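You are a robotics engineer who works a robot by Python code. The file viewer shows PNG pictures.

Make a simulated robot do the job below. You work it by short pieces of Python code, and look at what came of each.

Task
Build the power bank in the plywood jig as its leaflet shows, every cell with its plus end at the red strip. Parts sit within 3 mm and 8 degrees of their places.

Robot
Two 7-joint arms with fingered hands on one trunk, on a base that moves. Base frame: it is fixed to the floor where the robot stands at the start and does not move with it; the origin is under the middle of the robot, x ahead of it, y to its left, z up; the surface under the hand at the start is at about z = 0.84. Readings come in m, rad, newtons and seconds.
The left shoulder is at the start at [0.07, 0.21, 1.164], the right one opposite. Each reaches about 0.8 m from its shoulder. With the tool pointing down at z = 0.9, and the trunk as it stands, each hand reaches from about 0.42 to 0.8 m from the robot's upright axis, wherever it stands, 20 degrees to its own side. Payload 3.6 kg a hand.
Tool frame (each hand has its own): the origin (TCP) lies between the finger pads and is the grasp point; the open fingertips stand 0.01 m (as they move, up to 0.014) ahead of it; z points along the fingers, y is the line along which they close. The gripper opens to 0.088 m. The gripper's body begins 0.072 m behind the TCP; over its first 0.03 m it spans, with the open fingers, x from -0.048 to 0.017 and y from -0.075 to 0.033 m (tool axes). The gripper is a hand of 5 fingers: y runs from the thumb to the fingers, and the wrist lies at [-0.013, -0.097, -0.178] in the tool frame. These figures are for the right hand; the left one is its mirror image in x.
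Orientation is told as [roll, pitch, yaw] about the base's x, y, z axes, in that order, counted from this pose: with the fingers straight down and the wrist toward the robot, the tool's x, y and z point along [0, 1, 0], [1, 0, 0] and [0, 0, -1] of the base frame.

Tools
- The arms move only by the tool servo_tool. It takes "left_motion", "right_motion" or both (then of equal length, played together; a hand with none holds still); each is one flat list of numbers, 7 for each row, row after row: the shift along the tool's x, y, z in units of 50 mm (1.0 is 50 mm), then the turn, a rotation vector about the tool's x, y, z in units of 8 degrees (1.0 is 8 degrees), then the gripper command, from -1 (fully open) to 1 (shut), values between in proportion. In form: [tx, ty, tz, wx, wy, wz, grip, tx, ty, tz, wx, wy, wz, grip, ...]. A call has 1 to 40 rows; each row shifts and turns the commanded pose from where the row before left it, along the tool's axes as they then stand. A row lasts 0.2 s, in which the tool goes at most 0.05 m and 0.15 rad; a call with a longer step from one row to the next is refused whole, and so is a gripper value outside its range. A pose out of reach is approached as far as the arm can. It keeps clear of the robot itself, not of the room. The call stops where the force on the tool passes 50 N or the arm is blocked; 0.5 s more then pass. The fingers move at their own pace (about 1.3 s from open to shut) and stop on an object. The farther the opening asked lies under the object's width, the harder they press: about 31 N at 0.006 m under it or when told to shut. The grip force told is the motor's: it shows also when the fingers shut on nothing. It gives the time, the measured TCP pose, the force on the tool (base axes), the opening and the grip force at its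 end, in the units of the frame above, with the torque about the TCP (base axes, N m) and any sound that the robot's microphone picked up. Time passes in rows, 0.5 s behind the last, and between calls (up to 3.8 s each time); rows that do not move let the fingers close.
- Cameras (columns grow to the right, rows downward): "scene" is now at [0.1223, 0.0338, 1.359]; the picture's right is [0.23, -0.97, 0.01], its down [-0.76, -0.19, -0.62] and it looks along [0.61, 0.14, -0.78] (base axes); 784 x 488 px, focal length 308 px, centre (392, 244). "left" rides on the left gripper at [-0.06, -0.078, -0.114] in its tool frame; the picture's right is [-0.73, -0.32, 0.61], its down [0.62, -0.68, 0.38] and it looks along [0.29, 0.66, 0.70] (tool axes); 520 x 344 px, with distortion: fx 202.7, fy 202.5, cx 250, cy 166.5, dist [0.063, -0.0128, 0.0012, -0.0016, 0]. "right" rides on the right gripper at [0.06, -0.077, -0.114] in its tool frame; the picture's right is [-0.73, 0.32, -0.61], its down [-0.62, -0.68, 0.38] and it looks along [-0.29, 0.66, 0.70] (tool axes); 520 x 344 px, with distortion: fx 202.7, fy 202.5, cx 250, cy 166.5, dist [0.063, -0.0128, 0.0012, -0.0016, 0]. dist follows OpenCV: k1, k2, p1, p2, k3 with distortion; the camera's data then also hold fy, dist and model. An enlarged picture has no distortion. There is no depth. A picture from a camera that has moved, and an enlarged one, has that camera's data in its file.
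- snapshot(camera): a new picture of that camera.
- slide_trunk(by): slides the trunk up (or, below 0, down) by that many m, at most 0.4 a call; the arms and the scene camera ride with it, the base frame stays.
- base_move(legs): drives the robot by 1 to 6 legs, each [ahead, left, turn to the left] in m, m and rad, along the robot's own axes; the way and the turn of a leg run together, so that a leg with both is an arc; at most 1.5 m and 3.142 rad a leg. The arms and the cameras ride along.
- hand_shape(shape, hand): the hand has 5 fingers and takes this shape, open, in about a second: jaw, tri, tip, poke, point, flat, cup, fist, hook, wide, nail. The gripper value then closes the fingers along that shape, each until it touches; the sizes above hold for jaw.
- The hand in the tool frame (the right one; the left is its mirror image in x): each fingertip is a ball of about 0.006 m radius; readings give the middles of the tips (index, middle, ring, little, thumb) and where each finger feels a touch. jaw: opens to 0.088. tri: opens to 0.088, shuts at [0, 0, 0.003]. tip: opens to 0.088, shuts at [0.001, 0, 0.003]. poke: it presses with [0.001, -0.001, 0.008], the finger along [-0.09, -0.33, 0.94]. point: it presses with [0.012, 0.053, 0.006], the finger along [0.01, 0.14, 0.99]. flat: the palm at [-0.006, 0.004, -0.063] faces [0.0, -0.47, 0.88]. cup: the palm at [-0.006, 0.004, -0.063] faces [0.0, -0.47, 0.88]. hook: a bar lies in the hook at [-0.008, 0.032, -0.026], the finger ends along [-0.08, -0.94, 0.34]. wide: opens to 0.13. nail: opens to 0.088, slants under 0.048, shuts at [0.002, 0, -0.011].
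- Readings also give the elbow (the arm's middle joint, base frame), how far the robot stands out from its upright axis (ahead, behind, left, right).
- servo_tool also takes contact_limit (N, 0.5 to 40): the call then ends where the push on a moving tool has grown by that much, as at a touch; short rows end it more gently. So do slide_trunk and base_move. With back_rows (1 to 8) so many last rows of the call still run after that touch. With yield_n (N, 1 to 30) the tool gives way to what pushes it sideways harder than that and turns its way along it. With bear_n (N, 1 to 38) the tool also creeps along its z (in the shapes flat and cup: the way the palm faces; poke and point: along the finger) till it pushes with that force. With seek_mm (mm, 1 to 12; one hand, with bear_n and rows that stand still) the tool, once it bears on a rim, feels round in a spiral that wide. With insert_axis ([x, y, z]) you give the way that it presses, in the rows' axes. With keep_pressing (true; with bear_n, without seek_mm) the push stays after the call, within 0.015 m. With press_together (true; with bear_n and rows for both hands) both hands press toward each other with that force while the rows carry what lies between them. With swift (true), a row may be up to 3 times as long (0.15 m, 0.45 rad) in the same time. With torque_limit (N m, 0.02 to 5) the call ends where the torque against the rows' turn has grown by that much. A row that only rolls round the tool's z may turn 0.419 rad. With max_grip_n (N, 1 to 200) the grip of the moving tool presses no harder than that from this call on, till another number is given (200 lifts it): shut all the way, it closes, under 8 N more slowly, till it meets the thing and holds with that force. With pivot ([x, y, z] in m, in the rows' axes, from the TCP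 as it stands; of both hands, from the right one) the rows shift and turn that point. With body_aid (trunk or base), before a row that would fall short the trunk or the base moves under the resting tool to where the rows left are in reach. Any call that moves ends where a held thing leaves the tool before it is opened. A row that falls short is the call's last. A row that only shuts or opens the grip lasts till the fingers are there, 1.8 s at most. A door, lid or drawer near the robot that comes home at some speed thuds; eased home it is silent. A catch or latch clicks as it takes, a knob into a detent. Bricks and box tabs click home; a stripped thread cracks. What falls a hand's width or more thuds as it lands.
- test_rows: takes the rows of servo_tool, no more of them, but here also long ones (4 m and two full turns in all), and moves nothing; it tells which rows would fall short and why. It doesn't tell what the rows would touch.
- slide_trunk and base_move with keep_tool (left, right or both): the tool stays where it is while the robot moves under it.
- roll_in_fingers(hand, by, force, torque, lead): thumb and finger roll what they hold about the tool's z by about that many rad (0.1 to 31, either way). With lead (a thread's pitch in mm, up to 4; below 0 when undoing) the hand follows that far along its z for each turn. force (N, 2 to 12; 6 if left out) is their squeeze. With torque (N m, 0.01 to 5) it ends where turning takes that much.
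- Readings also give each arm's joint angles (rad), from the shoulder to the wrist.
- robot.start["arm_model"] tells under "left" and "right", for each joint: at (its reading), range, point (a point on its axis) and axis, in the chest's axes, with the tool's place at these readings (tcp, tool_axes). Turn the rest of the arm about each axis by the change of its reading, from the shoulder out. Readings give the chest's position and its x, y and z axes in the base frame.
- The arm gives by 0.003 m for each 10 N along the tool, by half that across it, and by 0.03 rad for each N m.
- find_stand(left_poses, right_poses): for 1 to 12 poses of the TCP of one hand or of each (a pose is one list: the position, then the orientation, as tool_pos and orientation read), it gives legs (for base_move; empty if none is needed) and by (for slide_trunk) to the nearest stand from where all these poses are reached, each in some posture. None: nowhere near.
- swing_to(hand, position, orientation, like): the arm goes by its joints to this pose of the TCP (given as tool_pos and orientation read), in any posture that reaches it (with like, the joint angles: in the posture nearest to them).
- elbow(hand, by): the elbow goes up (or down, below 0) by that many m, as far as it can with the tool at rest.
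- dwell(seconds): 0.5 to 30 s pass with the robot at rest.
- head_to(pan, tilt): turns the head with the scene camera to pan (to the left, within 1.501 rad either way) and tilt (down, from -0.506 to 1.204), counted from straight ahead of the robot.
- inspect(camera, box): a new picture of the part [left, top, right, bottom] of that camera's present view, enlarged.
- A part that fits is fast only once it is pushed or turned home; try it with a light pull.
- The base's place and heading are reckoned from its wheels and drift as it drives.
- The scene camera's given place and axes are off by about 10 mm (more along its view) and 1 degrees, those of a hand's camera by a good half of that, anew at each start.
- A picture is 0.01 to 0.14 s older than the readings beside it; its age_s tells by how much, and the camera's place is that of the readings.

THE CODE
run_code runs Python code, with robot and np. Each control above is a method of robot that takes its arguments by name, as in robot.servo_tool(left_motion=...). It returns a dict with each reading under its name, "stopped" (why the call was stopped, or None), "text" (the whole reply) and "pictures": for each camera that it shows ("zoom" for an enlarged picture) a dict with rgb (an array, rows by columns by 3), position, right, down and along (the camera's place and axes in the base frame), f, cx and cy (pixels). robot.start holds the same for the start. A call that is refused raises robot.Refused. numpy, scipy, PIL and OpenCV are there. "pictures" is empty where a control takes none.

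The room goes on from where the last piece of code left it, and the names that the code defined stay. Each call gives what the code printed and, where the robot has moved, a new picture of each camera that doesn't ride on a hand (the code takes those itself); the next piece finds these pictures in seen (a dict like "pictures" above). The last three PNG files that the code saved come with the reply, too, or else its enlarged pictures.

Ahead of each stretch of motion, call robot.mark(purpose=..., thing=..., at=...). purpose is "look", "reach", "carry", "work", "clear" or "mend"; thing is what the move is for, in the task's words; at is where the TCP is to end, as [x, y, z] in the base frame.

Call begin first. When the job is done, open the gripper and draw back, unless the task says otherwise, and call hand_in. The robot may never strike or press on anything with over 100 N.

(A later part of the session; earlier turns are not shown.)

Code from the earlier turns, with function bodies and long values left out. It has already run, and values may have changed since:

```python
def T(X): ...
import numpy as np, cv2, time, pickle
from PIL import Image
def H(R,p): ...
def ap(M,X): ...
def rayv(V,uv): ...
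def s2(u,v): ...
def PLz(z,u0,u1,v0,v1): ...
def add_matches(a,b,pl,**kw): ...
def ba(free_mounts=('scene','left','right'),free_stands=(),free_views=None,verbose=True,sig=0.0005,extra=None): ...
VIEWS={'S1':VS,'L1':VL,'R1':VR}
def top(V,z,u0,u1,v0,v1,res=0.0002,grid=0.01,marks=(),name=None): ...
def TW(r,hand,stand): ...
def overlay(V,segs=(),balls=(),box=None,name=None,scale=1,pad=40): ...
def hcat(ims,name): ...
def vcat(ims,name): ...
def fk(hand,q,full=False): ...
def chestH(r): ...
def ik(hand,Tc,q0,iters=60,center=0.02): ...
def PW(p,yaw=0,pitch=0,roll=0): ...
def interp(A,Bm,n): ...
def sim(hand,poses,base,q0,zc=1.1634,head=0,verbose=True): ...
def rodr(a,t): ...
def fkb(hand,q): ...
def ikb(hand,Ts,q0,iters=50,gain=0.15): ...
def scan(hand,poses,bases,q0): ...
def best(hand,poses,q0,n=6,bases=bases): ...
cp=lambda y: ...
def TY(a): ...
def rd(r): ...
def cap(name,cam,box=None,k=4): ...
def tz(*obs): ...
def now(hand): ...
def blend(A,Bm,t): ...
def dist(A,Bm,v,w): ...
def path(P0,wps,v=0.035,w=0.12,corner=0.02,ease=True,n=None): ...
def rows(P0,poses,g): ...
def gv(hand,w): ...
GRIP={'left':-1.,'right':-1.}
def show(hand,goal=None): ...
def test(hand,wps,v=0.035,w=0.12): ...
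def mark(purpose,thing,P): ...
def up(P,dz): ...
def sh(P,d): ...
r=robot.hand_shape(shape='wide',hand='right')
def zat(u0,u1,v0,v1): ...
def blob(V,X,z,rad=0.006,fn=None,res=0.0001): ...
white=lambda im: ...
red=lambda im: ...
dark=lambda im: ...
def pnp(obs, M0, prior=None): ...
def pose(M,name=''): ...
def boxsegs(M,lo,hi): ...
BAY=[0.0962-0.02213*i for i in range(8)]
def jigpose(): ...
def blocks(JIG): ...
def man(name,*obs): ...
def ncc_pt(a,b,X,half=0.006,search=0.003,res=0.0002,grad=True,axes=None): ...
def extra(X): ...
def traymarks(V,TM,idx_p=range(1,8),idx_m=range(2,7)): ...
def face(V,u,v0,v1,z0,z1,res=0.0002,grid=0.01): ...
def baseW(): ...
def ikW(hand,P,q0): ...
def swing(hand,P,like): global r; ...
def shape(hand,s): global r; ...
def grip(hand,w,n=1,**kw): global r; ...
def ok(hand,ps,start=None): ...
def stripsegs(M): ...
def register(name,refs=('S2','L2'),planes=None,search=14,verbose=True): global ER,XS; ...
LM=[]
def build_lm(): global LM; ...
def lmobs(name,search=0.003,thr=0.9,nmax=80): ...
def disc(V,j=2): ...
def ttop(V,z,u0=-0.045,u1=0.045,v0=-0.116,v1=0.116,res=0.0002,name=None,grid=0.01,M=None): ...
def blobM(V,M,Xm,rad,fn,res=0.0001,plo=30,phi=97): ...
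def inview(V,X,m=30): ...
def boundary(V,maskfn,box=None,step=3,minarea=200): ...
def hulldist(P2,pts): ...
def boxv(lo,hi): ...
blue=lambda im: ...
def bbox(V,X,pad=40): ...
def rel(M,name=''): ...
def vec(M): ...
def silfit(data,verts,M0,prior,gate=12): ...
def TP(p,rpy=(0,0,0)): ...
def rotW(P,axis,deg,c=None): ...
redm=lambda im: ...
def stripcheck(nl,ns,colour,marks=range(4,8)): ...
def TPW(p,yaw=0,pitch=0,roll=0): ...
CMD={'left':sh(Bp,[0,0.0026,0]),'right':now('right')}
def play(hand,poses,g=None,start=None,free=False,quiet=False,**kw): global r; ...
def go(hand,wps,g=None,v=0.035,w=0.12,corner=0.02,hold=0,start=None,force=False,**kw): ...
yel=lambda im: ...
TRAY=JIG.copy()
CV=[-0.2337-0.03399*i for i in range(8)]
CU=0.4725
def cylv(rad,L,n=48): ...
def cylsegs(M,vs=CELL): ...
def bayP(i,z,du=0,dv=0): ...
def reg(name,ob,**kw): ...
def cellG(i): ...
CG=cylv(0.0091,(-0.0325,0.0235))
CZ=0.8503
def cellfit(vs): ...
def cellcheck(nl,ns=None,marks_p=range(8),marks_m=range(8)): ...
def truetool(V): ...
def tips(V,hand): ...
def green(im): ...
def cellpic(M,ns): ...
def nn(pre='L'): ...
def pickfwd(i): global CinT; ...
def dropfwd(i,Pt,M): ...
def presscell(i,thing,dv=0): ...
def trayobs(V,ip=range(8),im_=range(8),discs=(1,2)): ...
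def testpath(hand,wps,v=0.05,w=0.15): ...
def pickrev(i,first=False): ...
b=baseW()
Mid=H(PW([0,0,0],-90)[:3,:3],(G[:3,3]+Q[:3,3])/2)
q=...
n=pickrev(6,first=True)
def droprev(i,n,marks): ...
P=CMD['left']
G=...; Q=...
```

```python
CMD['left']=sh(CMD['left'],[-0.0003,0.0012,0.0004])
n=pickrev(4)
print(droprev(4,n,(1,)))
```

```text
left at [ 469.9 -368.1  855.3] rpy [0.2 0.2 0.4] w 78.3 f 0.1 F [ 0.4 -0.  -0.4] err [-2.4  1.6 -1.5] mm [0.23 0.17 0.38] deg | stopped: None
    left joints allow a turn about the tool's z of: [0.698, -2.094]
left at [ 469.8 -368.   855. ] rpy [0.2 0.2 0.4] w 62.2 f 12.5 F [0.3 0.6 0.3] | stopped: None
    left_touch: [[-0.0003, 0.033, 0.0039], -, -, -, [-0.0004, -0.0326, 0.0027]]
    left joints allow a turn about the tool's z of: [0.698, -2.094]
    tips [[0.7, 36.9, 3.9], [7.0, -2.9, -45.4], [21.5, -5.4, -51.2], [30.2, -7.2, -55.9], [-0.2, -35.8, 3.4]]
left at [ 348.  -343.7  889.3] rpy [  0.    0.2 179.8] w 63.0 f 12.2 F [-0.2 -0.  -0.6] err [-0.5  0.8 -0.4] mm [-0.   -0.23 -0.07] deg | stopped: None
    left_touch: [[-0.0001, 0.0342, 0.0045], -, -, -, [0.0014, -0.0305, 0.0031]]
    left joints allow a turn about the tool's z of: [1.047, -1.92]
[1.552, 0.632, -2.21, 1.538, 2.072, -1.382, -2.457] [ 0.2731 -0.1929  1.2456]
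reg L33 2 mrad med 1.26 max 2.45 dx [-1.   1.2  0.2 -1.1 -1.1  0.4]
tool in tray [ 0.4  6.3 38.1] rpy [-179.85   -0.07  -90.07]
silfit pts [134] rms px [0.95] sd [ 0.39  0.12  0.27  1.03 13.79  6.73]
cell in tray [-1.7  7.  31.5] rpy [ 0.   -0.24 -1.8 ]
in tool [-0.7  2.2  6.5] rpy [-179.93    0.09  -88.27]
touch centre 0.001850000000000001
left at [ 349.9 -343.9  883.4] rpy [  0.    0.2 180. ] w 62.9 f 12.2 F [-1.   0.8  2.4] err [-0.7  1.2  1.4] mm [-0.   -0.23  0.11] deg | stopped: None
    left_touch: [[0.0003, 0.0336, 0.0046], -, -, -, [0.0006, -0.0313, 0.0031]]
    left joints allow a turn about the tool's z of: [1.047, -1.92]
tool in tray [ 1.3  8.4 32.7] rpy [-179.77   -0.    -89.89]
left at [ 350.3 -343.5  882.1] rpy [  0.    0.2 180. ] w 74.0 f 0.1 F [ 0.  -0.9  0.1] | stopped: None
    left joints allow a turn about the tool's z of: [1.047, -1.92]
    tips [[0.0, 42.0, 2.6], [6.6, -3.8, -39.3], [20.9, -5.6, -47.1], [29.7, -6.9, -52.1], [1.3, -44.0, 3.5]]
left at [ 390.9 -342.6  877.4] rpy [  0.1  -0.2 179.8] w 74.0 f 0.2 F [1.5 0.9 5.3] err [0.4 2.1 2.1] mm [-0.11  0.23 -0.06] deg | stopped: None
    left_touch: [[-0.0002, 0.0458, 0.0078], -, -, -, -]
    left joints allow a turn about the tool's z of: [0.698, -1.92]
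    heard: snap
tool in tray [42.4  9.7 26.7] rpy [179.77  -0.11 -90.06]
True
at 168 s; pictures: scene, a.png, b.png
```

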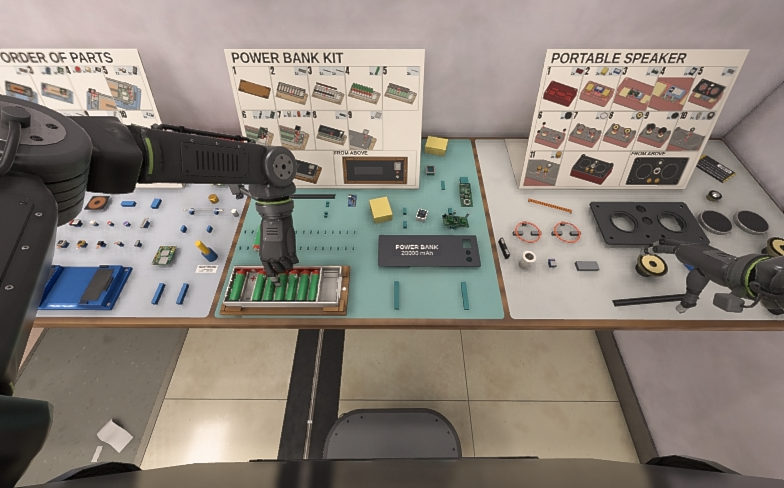

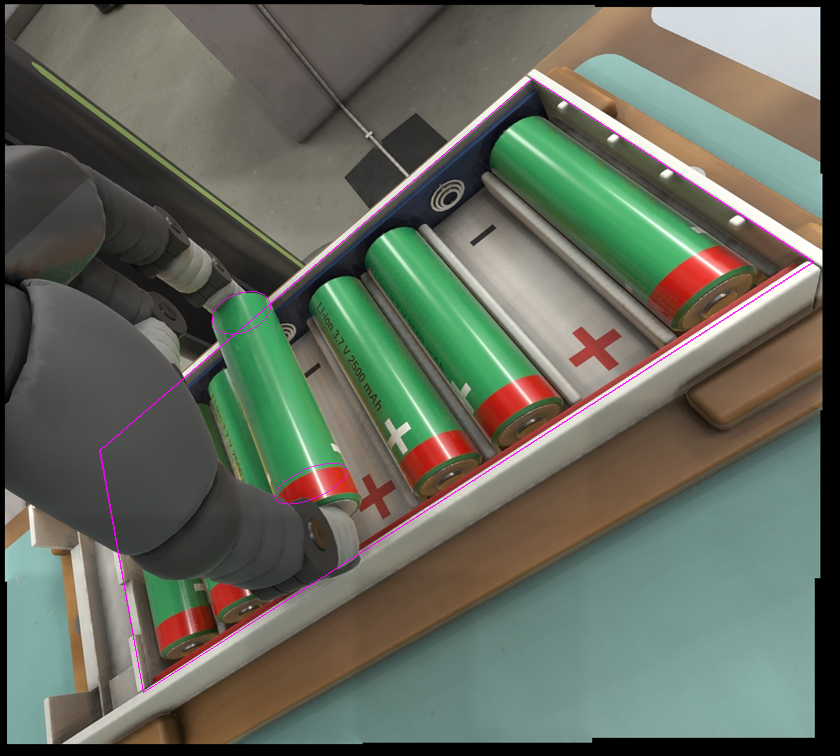

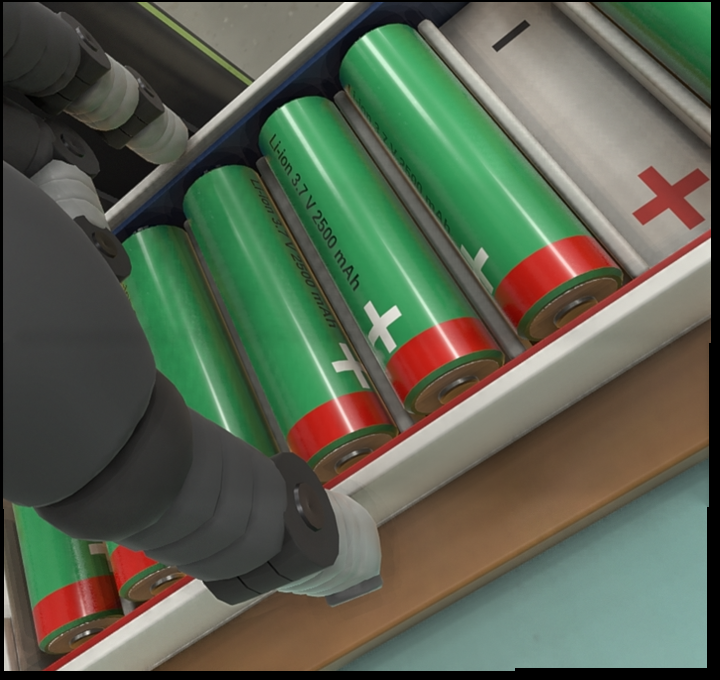

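```python
n=pickrev(1)
print(droprev(1,n,(1,)))
```

```text
left at [ 470.8 -265.5  857.9] rpy [-0.   0.3  0.1] w 76.0 f 0.1 F [-0.5 -1.1 -0.5] err [-1.5  2.2  1.1] mm [-0.    0.29  0.15] deg | stopped: None
    left joints allow a turn about the tool's z of: [0.524, -2.269]
left at [ 470.8 -265.7  857.7] rpy [-0.   0.3  0.1] w 62.9 f 12.6 F [0.7 0.2 0.8] | stopped: None
    left_touch: [[0.0004, 0.032, 0.0038], -, -, -, [-0.0002, -0.0337, 0.003]]
    left joints allow a turn about the tool's z of: [0.524, -2.269]
    tips [[-0.5, 35.5, 3.8], [7.6, -3.4, -42.6], [21.4, -6.2, -48.9], [29.6, -6.2, -54.1], [0.1, -38.0, 3.0]]
left at [ 349.  -276.4  889.2] rpy [ -0.1   0.1 179.9] w 63.0 f 11.9 F [-0.2  0.4 -1.5] err [ 0.3  1.7 -0.5] mm [ 0.06 -0.11  0.05] deg | stopped: None
    left_touch: [[-0.0002, 0.0315, 0.004], -, -, -, [0.0006, -0.0333, 0.0028]]
    left joints allow a turn about the tool's z of: [0.873, -2.094]
[1.618, 0.74, -2.311, 1.513, 2.073, -1.398, -2.613] [ 0.2548 -0.1624  1.2555]
reg L35 4 mrad med 1.27 max 13.06 dx [-0.6 -0.1 -0.   0.1 -0.6  0. ]
tool in tray [ 1.3 74.1 38.4] rpy [-179.88   -0.01  -89.88]
silfit pts [130] rms px [0.95] sd [0.14 0.11 0.27 1.   8.58 3.76]
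cell in tray [ 3.8 76.8 31.7] rpy [ 0.01 -1.42 -0.45]
in tool [-2.7 -2.5  6.7] rpy [-179.98    1.29  -89.42]
touch centre -0.0009000000000000015
left at [ 345.4 -279.9  883.6] rpy [  -0.1    0.1 -180. ] w 63.0 f 11.7 F [ 0.7 -0.2 -0.2] err [-1.6 -0.2  1.6] mm [ 0.06 -0.11  0.16] deg | stopped: None
    left_touch: [[-0.0005, 0.0308, 0.0034], -, -, -, [0.0014, -0.0339, 0.0034]]
    left joints allow a turn about the tool's z of: [0.873, -2.094]
tool in tray [-3.3 72.3 32.9] rpy [-179.89    0.06  -89.84]
left at [ 345.5 -279.8  883.4] rpy [  -0.1    0.1 -180. ] w 75.0 f 0.1 F [ 1.1 -0.5  0.6] | stopped: None
    left joints allow a turn about the tool's z of: [0.873, -2.094]
    tips [[0.4, 42.5, 2.7], [6.7, -3.3, -39.8], [21.2, -5.8, -48.7], [30.6, -7.2, -54.3], [0.5, -43.9, 3.8]]
left at [ 389.6 -278.1  877.7] rpy [ -0.1  -0.1 180. ] w 75.1 f 0.1 F [1.2 0.9 4. ] err [-1.6  0.2  2.4] mm [0.06 0.11 0.11] deg | stopped: None
    left_touch: [[-0.0017, 0.0467, 0.008], -, -, -, -]
    left joints allow a turn about the tool's z of: [0.524, -2.094]
    heard: snap
tool in tray [40.9 74.3 27. ] rpy [179.89   0.06 -89.89]
True
at 186 s; pictures: scene, a.png, b.png
```

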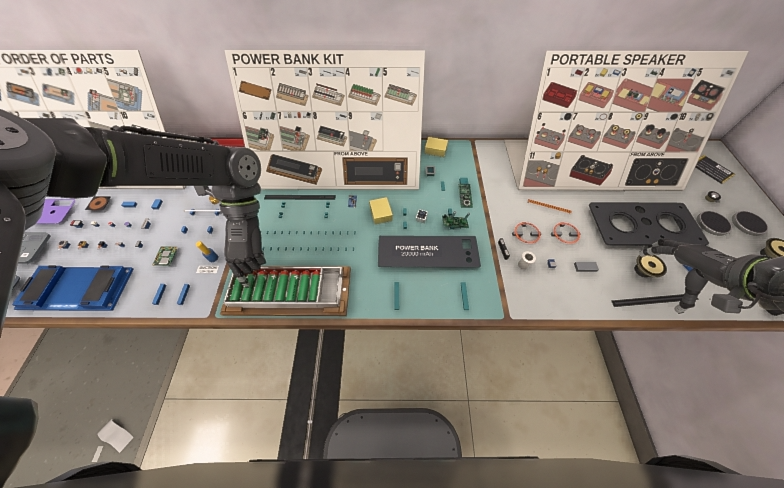

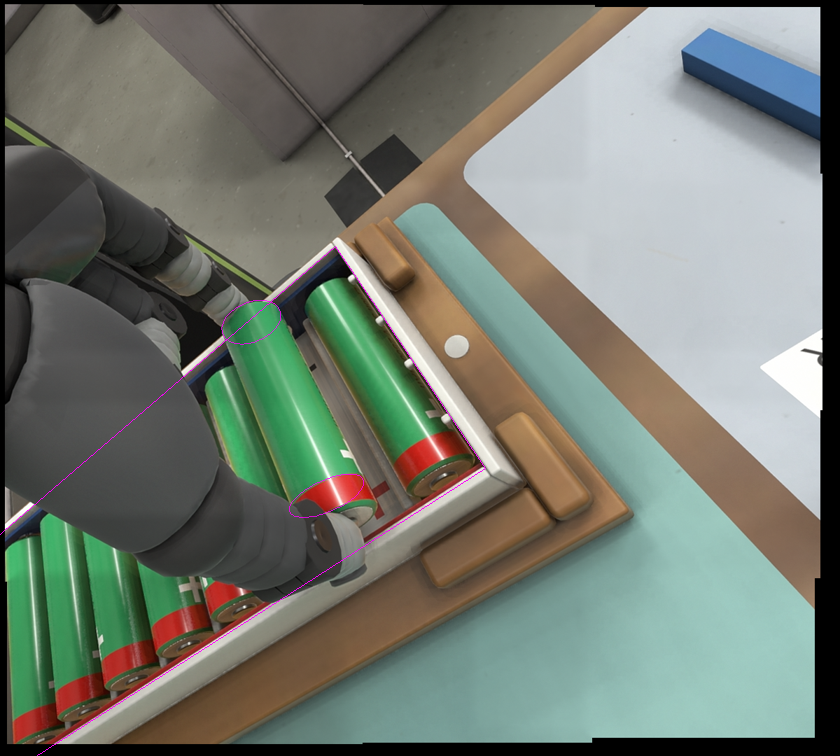

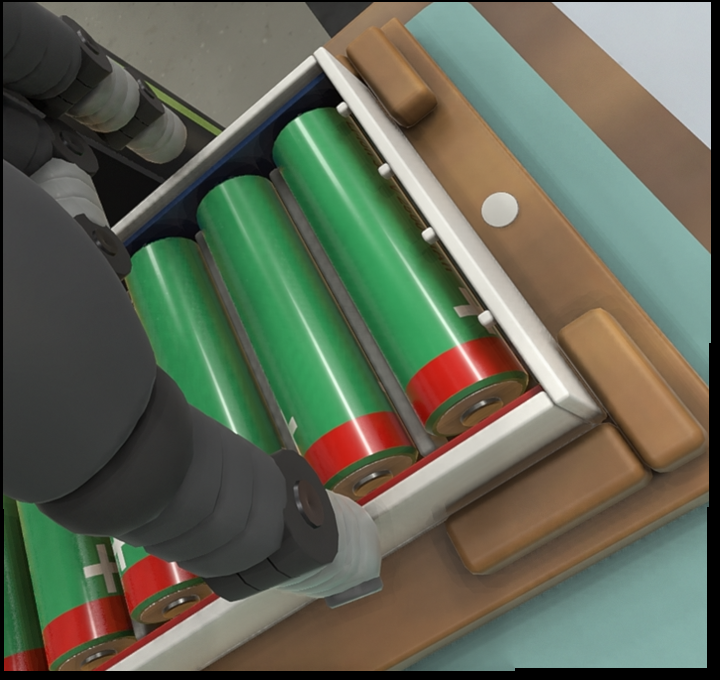

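```python
vcat([top(VIEWS[n],0.843,0.57,0.635,-0.44,-0.23,res=0.0002) for n in ('S2','L3','L2')],'b.png')
P=CMD['left']
HB1=PW([0.585,-0.336,0.905],0)
mark('reach','first bar',[0.6,-0.336,0.845])
go('left',[up(P,0.025),H(PW([0,0,0],-90)[:3,:3],[0.46,-0.30,0.93]),HB1],w=0.135,free=True)
shape('left','nail')
V=cap('S13','scene',[200,180,760,325],6); reg('S13',lmobs('S13')+[disc(V),disc(V,1)]*4)
ttop(V,0.0204,name='a.png')
top(V,0.843,0.30,0.36,-1.21,-1.0,res=0.0002,name='c.png')
```

```text
left at [ 583.7 -335.8  904.8] rpy [ 0.1 -0.1 -0.1] w 75.0 f 0.1 F [ 0.2 -0.6 -0.8] err [-1.3  0.2 -0.2] mm [ 0.06 -0.06 -0.14] deg | stopped: None
    left joints allow a turn about the tool's z of: [0.175, -1.571]
nail 0.0838 [[-0.0002, 0.0496, 0.0015], [0.0067, -0.0033, -0.0398], [0.0213, -0.0064, -0.0457], [0.0309, -0.0075, -0.0523], [-0.0003, -0.0501, 0.0008]]
reg S13 49 mrad med 0.21 max 8.11 dx [-0.1  0.3 -0.1 -0.2 -0.1 -0.1]
at 192 s; pictures: scene, b.png, a.png, c.png
```

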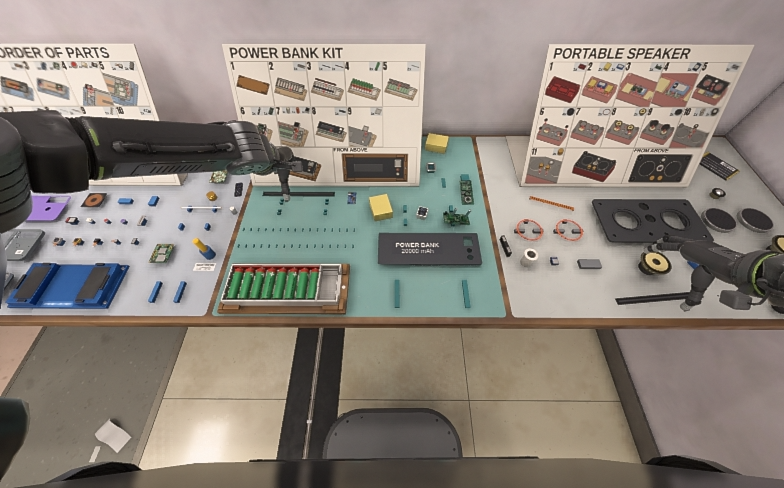

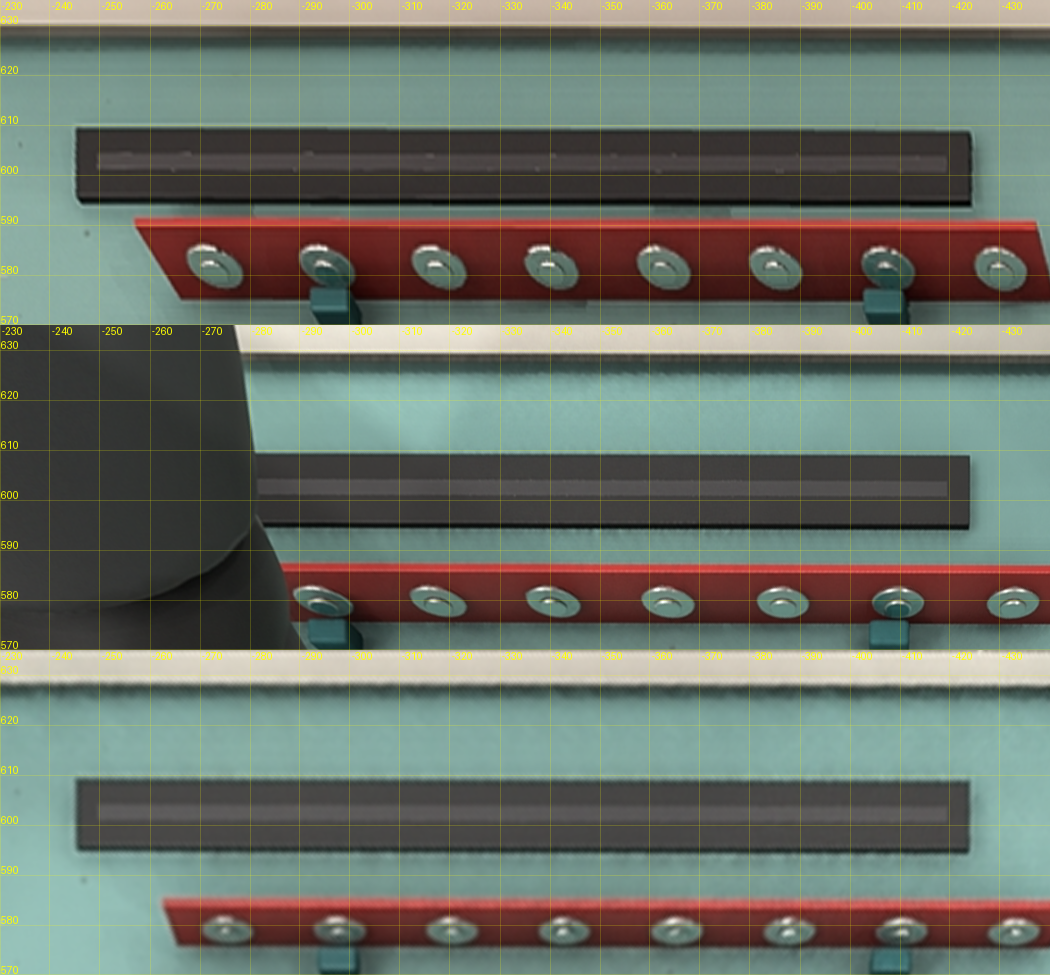

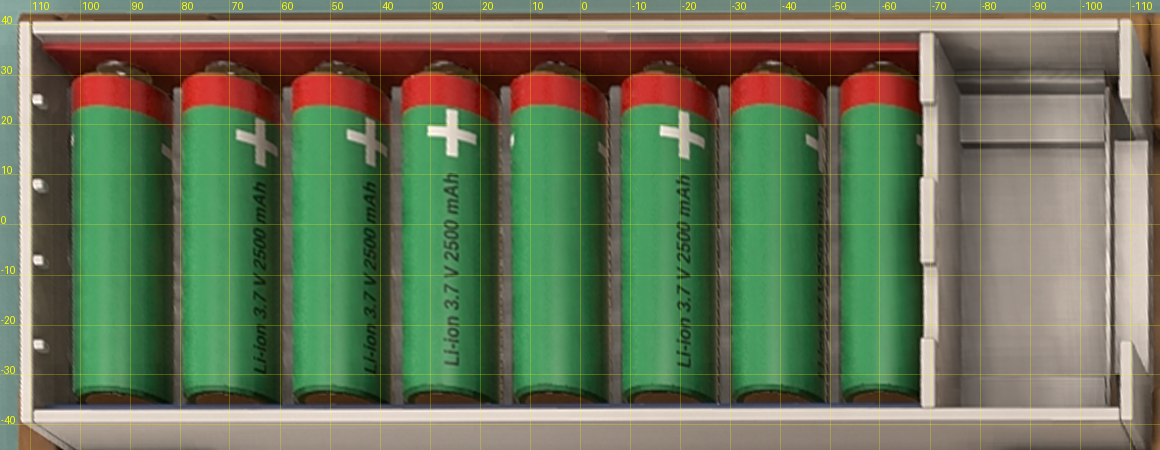

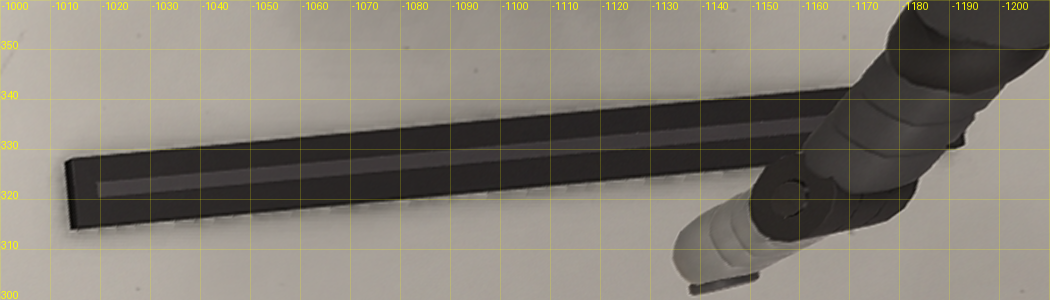

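```python
print(r['chest position']); show('right')
go('left',[PW([0.585,-0.3347,0.862],0)],g=gv('left',0.022),v=0.012,free=True)
print(np.round(np.array(r['left_fingertips'])*1000,1).tolist())
n=nn(); V=cap(n,'left',[170,80,420,300],5); reg(n,lmobs(n)); pose(truetool(V))
LP0=np.array([0.7105,-0.4041,0.9933]); 
def leafu(z): return LP0[0]+0.0002+(z-LP0[2])*0.4996/0.8662
BAR=boxv([-0.007,-0.0893,-0.0016],[0.007,0.0893,0])
def barsegs(M): return boxsegs(M,[-0.007,-0.0893,-0.0016],[0.007,0.0893,0])
B1=H(np.eye(3),[0.6023,-0.3347,0.8427])
overlay(V,barsegs(B1),balls=[(c,0.006) for c in tips(V,'left')],box=[0,0,1250,1100],name='a.png')
```

```text
[0.1234, -0.5582, 1.2545]
right at [  335.2 -1057.8   925. ] rpy [-0.1 -0.3  5. ] w 101.1 f 0.1 F [-0.8 -0.6  0.3] | stopped: None
left at [ 584.7 -335.6  862.2] rpy [ 0.1 -0.2 -0.3] w 22.3 f 0.0 F [-0.2  0.2  0.5] err [-0.3 -0.9  0.2] mm [ 0.11 -0.23 -0.31] deg | stopped: None
    left joints allow a turn about the tool's z of: [0.175, -1.396]
[[-1.8, 14.7, -11.2], [6.7, -3.3, -39.8], [20.8, -5.8, -47.3], [30.9, -7.5, -52.3], [-3.5, -18.2, -12.1]]
reg L37 10 mrad med 0.21 max 1.47 dx [-1.1  0.3  0.4 -0.4 -1.  -0.6]
 [ 584.4 -334.4  863. ] rpy [179.79  -0.17  89.82]
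at 194 s; pictures: scene, a.png
```

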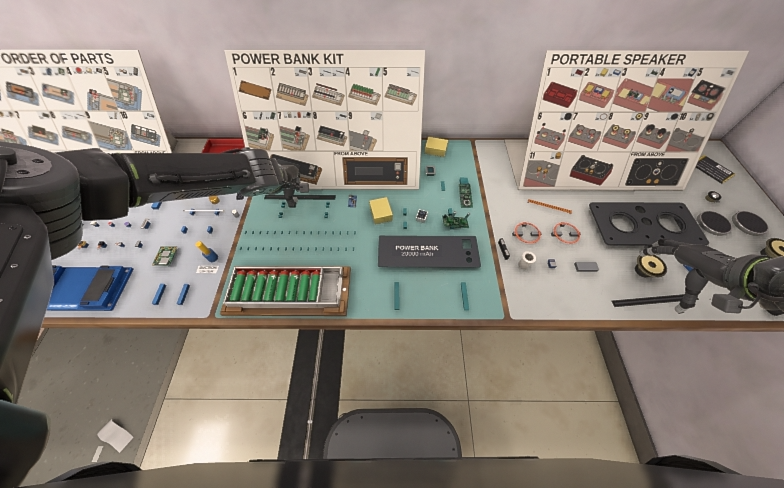

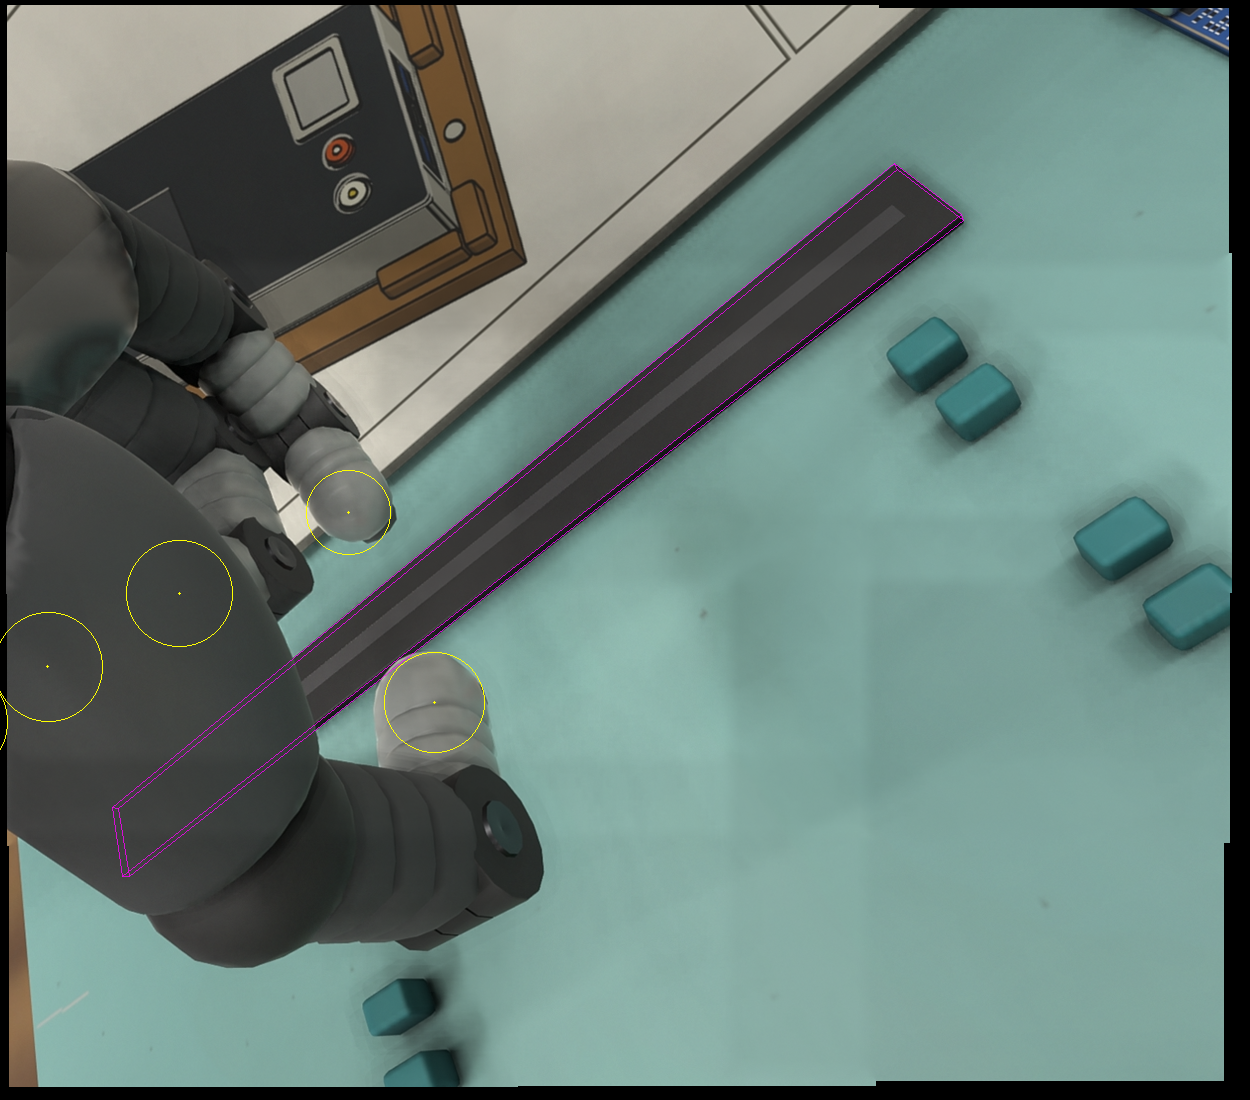

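```python
Pt=truetool(V); Pi=np.linalg.inv(Pt)
def on_tool_x(V,uv,x):
    o,d=rayv(V,uv); Pi=np.linalg.inv(truetool(V)); o=ap(Pi,o); d=Pi[:3,:3]@d; return o+d*(x-o[0])/d[0]
for name,uv,x in (('DIP',(335,405),-0.0085),('PIP',(240,295),-0.010),('nail',(385,535),-0.004),('thumbIP',(503,828),-0.013)):
    print(name,np.round(on_tool_x(V,uv,x)*1000,1),np.round(on_tool_x(V,uv,x+0.002)*1000,1))
V2=cap('S14','scene',[240,150,370,230],6); reg('S14',lmobs('S14'))
Image.fromarray(V2['img']).resize((1560,976),Image.BICUBIC).save('a.png')
lp=np.array([l[0] for l in LM if l[2]]); c_=lp.mean(0); nrm=np.linalg.svd(lp-c_)[2][2]; nrm*=np.sign(nrm[0]); print(c_,nrm)
def leafu(z,v=-0.335): return c_[0]-(nrm[1]*(v-c_[1])+nrm[2]*(z-c_[2]))/nrm[0]
print([(z,round(leafu(z),4)) for z in (0.845,0.85,0.86,0.87,0.88)])
```

```text
DIP [ -8.5  29.1 -15.1] [ -6.5  33.4 -11.1]
PIP [-10.   41.1 -32.1] [ -8.   46.1 -28.7]
nail [-4.  10.1 -7.7] [-2.  13.3 -3.8]
thumbIP [-13.  -41.1 -26.7] [-11.  -39.5 -22.8]
reg S14 29 mrad med 0.13 max 0.51 dx [ 0.   0.1 -0.1 -0.4 -0.1 -0.7]
[ 0.7105 -0.4047  0.9931] [ 0.8664 -0.0015 -0.4993]
[(0.845, np.float64(0.6253)), (0.85, np.float64(0.6282)), (0.86, np.float64(0.634)), (0.87, np.float64(0.6397)), (0.88, np.float64(0.6455))]
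at 194 s; pictures: a.png
```

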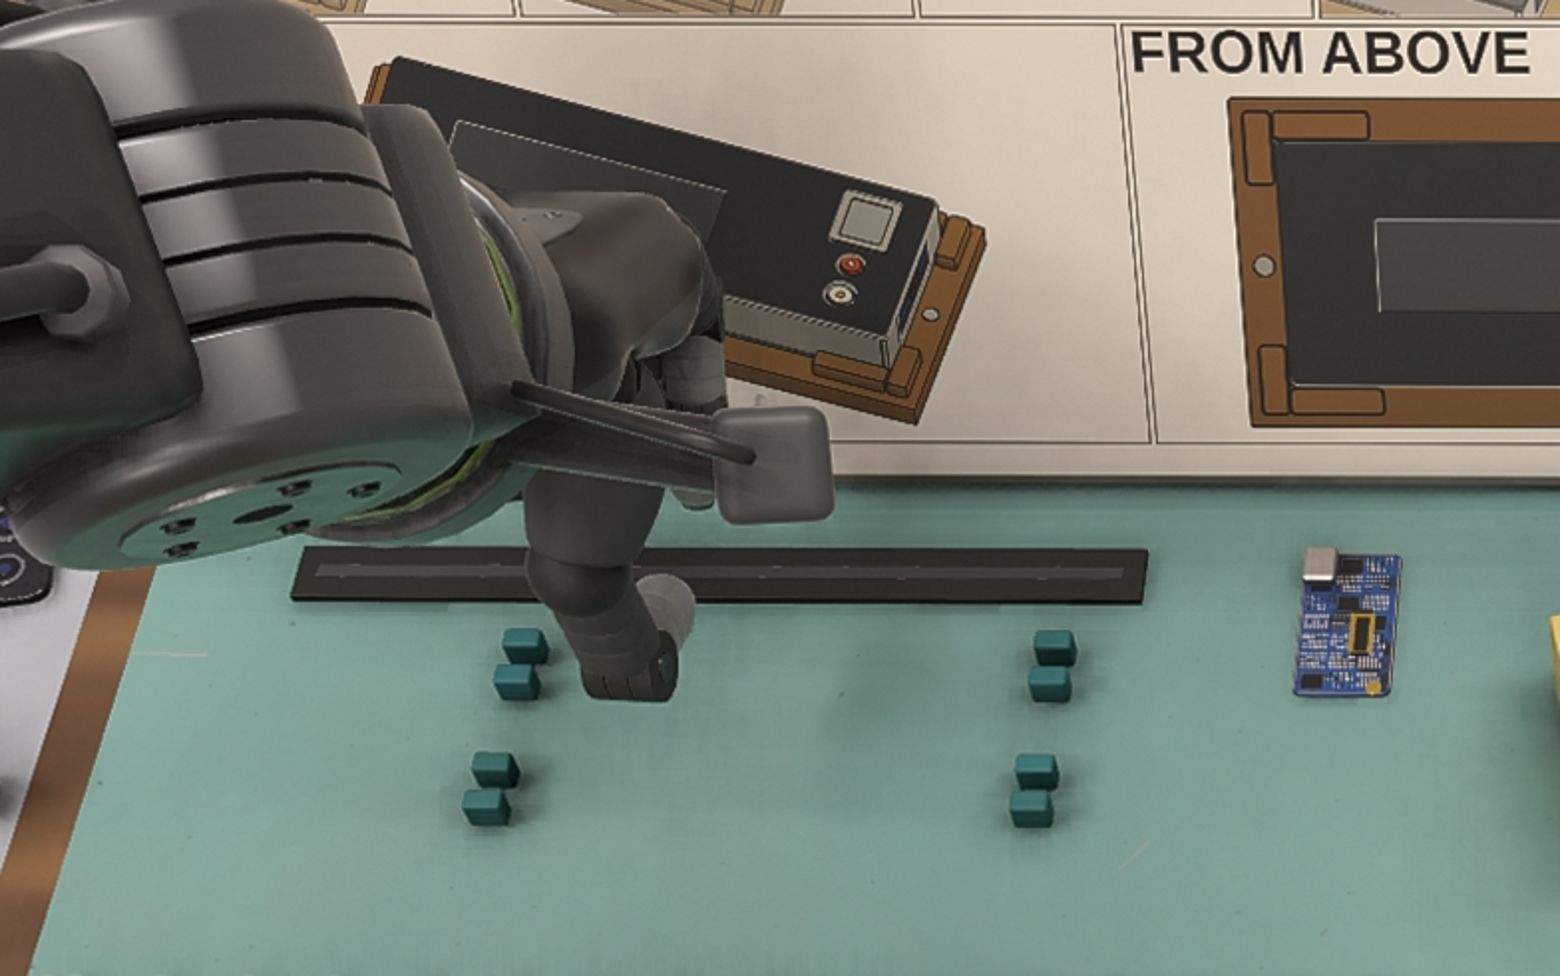

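```python
CMD['left']=blend(CMD['left'],Pt,0.6)
A=PW([0.5858,-0.3328,0.8392],0)
mark('work','first bar',sh(A,[-0.0135,0,-0.002]))
go('left',[A],v=0.01)
ps=[A,A]+[sh(A,[-0.0135*t,0,0]) for t in np.linspace(0,1,6)[1:]]
play('left',ps,bear_n=2.5)
CMD['left']=now('left')
n=nn(); V=cap(n,'left',[170,80,420,300],5); reg(n,lmobs(n)); pose(truetool(V))
overlay(V,barsegs(sh(B1,[-0.0125,0,0])),balls=[(c,0.006) for c in tips(V,'left')],box=[0,0,1250,1100],name='a.png')
```

```text
left at [ 585.7 -333.6  839. ] rpy [0.1 0.3 0.2] w 22.0 f 0.1 F [-0.2  0.6  0.4] err [-0.1 -0.8 -0.2] mm [0.11 0.34 0.21] deg | stopped: None
    left joints allow a turn about the tool's z of: [0.175, -1.396]
left at [ 572.9 -333.6  836.6] rpy [0.1 0.2 0.2] w 22.0 f 0.0 F [1.8 0.3 4.3] err [ 0.6 -0.8 -2.6] mm [0.11 0.23 0.21] deg | stopped: None
    left_touch: [[-0.0052, 0.0137, -0.0046], -, -, -, -]
    left joints allow a turn about the tool's z of: [0.175, -1.571]
reg L38 4 mrad med 0.79 max 2.26 dx [-1.4  0.2  0.1 -0.3 -1.4 -0.4]
 [ 572.3 -333.1  838.2] rpy [-179.85   -0.01   90.33]
at 197 s; pictures: scene, a.png
```

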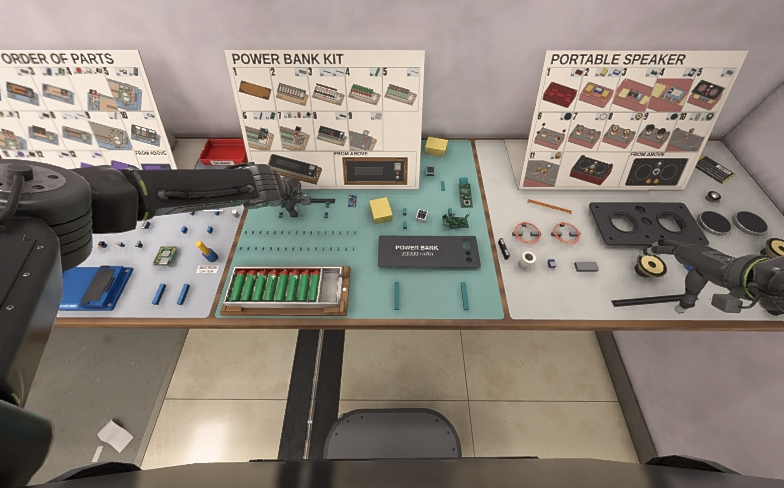

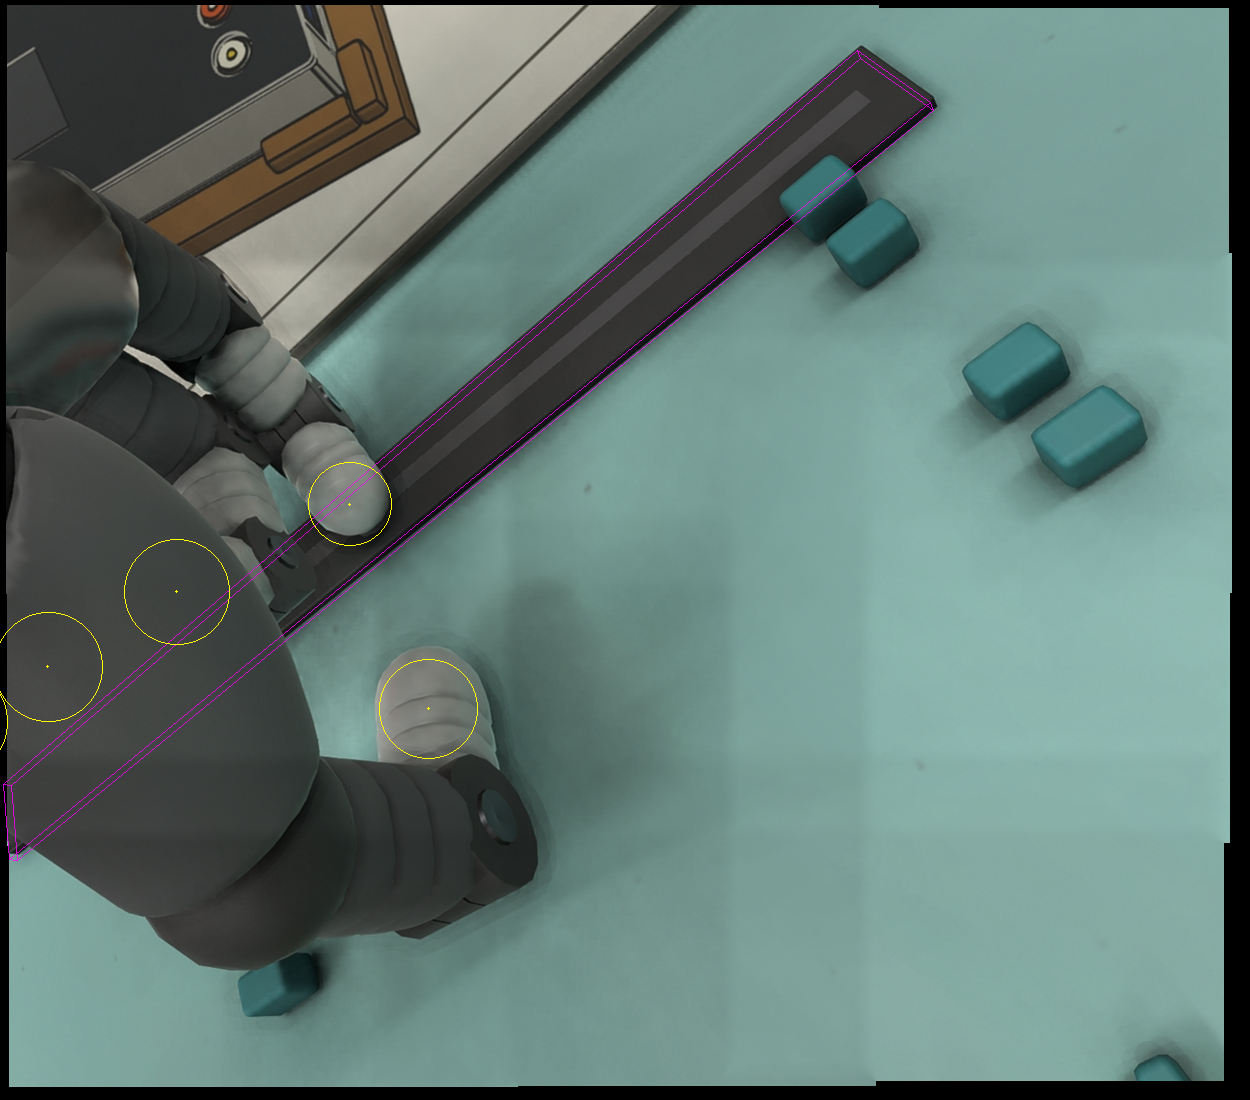

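```python
Pt=truetool(V); CMD['left']=sh(blend(now('left'),Pt,0.6),[0,0,-0.001])
A=PW([0.5893,-0.3325,0.8388],0,-2)
mark('reach','first bar',up(A,-0.003))
P=CMD['left']
play('left',[up(P,0.005),up(blend(P,A,0.6),0.005),up(A,0.003),A],g=gv('left',0.019))
n=nn(); V=cap(n,'left',[170,80,420,300],5); reg(n,lmobs(n)); pose(truetool(V))
print(np.round(np.array(r['left_fingertips'])*1000,1).tolist())
overlay(V,barsegs(sh(B1,[-0.0125,0,0])),balls=[(c,0.006) for c in tips(V,'left')],box=[0,0,1250,1100],name='a.png')
```

```text
left at [ 590.  -334.2  839.2] rpy [-0.3 -1.8 -0.2] w 17.8 f 0.1 F [ 0.1 -1.2 -0.2] err [ 0.7 -1.7  0.4] mm [-0.29  0.17 -0.2 ] deg | stopped: None
    left joints allow a turn about the tool's z of: [0.175, -1.396]
reg L39 5 mrad med 0.47 max 1.64 dx [-0.8  0.2 -0.4 -0.2 -0.8 -0.1]
 [ 589.4 -332.5  839.3] rpy [178.08   0.13  89.75]
[[-1.1, 14.5, -10.5], [6.7, -3.1, -39.8], [20.6, -5.6, -45.3], [30.9, -7.5, -52.3], [-1.7, -15.4, -11.5]]
at 198 s; pictures: scene, a.png
```

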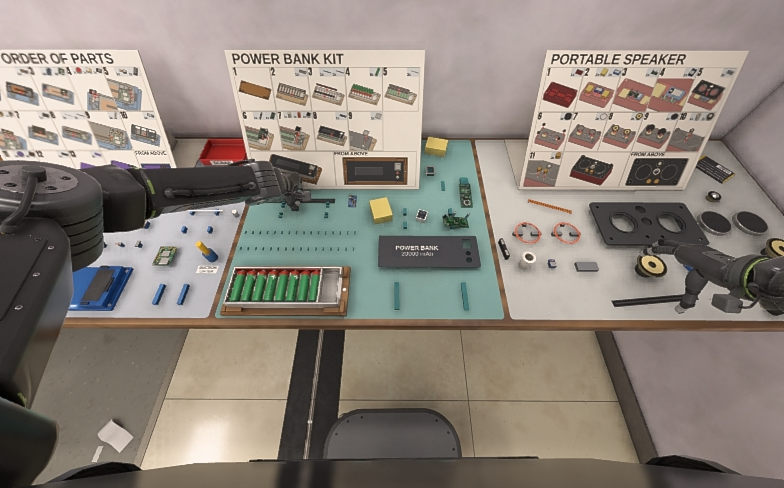

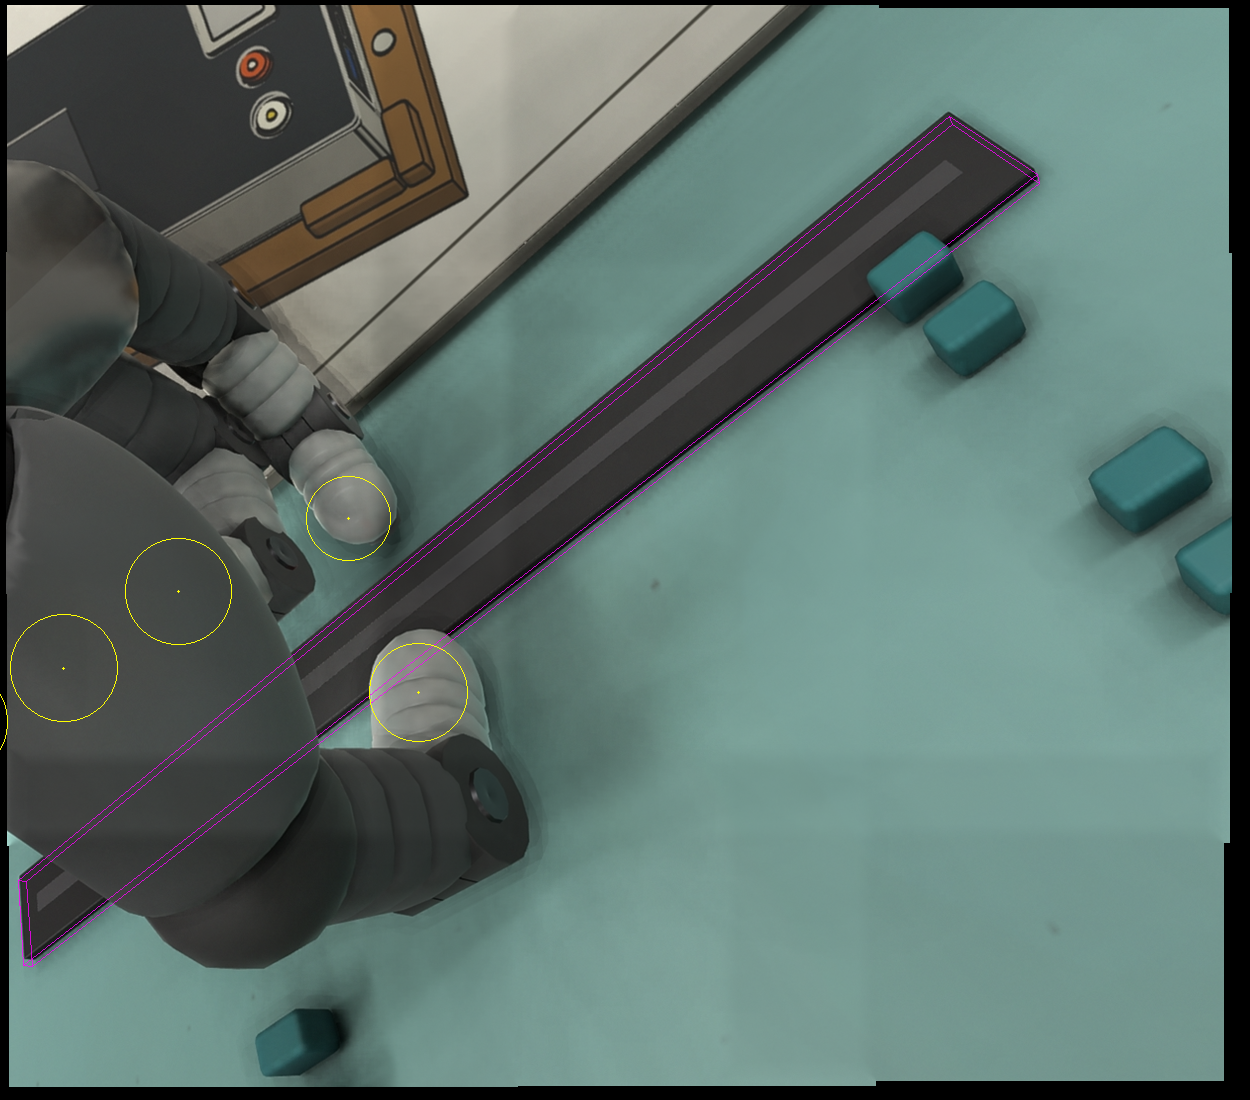

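```python
def still(hand,n,w=False,**kw):
    global r
    g=GRIP[hand] if w is False else (1. if w is None else gv(hand,w))
    r=robot.servo_tool(**{hand+'_motion':[0,0,0,0,0,0,float(g)]*n},**kw); GRIP[hand]=g; show(hand); print('    tips',np.round(np.array(r[hand+'_fingertips'])*1000,1)[[0,4]].tolist())
still('left',4,bear_n=3)
still('left',2,None,bear_n=3,max_grip_n=5)
n=nn(); V=cap(n,'left',[170,80,420,300],5); reg(n,lmobs(n)); pose(truetool(V))
overlay(V,barsegs(sh(B1,[-0.0125,0,0])),balls=[(c,0.006) for c in tips(V,'left')],box=[0,0,1250,1100],name='a.png')
```

```text
left at [ 588.9 -332.6  835.3] rpy [-0.2 -1.9 -0.3] w 18.1 f 0.2 F [ 0.5 -0.3  2.2] | stopped: None
    left_touch: [[-0.0052, 0.0116, -0.0039], -, -, -, [-0.0014, -0.0161, -0.0056]]
    left joints allow a turn about the tool's z of: [0.175, -1.396]
    tips [[-1.1, 14.5, -10.5], [-2.1, -16.3, -12.3]]
left at [ 588.9 -333.   835. ] rpy [-0.2 -1.9 -0.3] w 12.7 f 2.5 F [-1.3 -0.1  3.2] | stopped: None
    left_touch: [[-0.0025, 0.0084, -0.0059], -, -, -, [-0.001, -0.0074, -0.0061]]
    left joints allow a turn about the tool's z of: [0.175, -1.396]
    tips [[-2.3, 13.6, -11.4], [-2.4, -10.8, -12.9]]
reg L40 5 mrad med 0.53 max 2.07 dx [ 0.  -0.  -0.2  0.1  0.  -0.1]
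 [ 589.  -332.3  835. ] rpy [177.93   0.25  89.84]
at 201 s; pictures: scene, a.png
```

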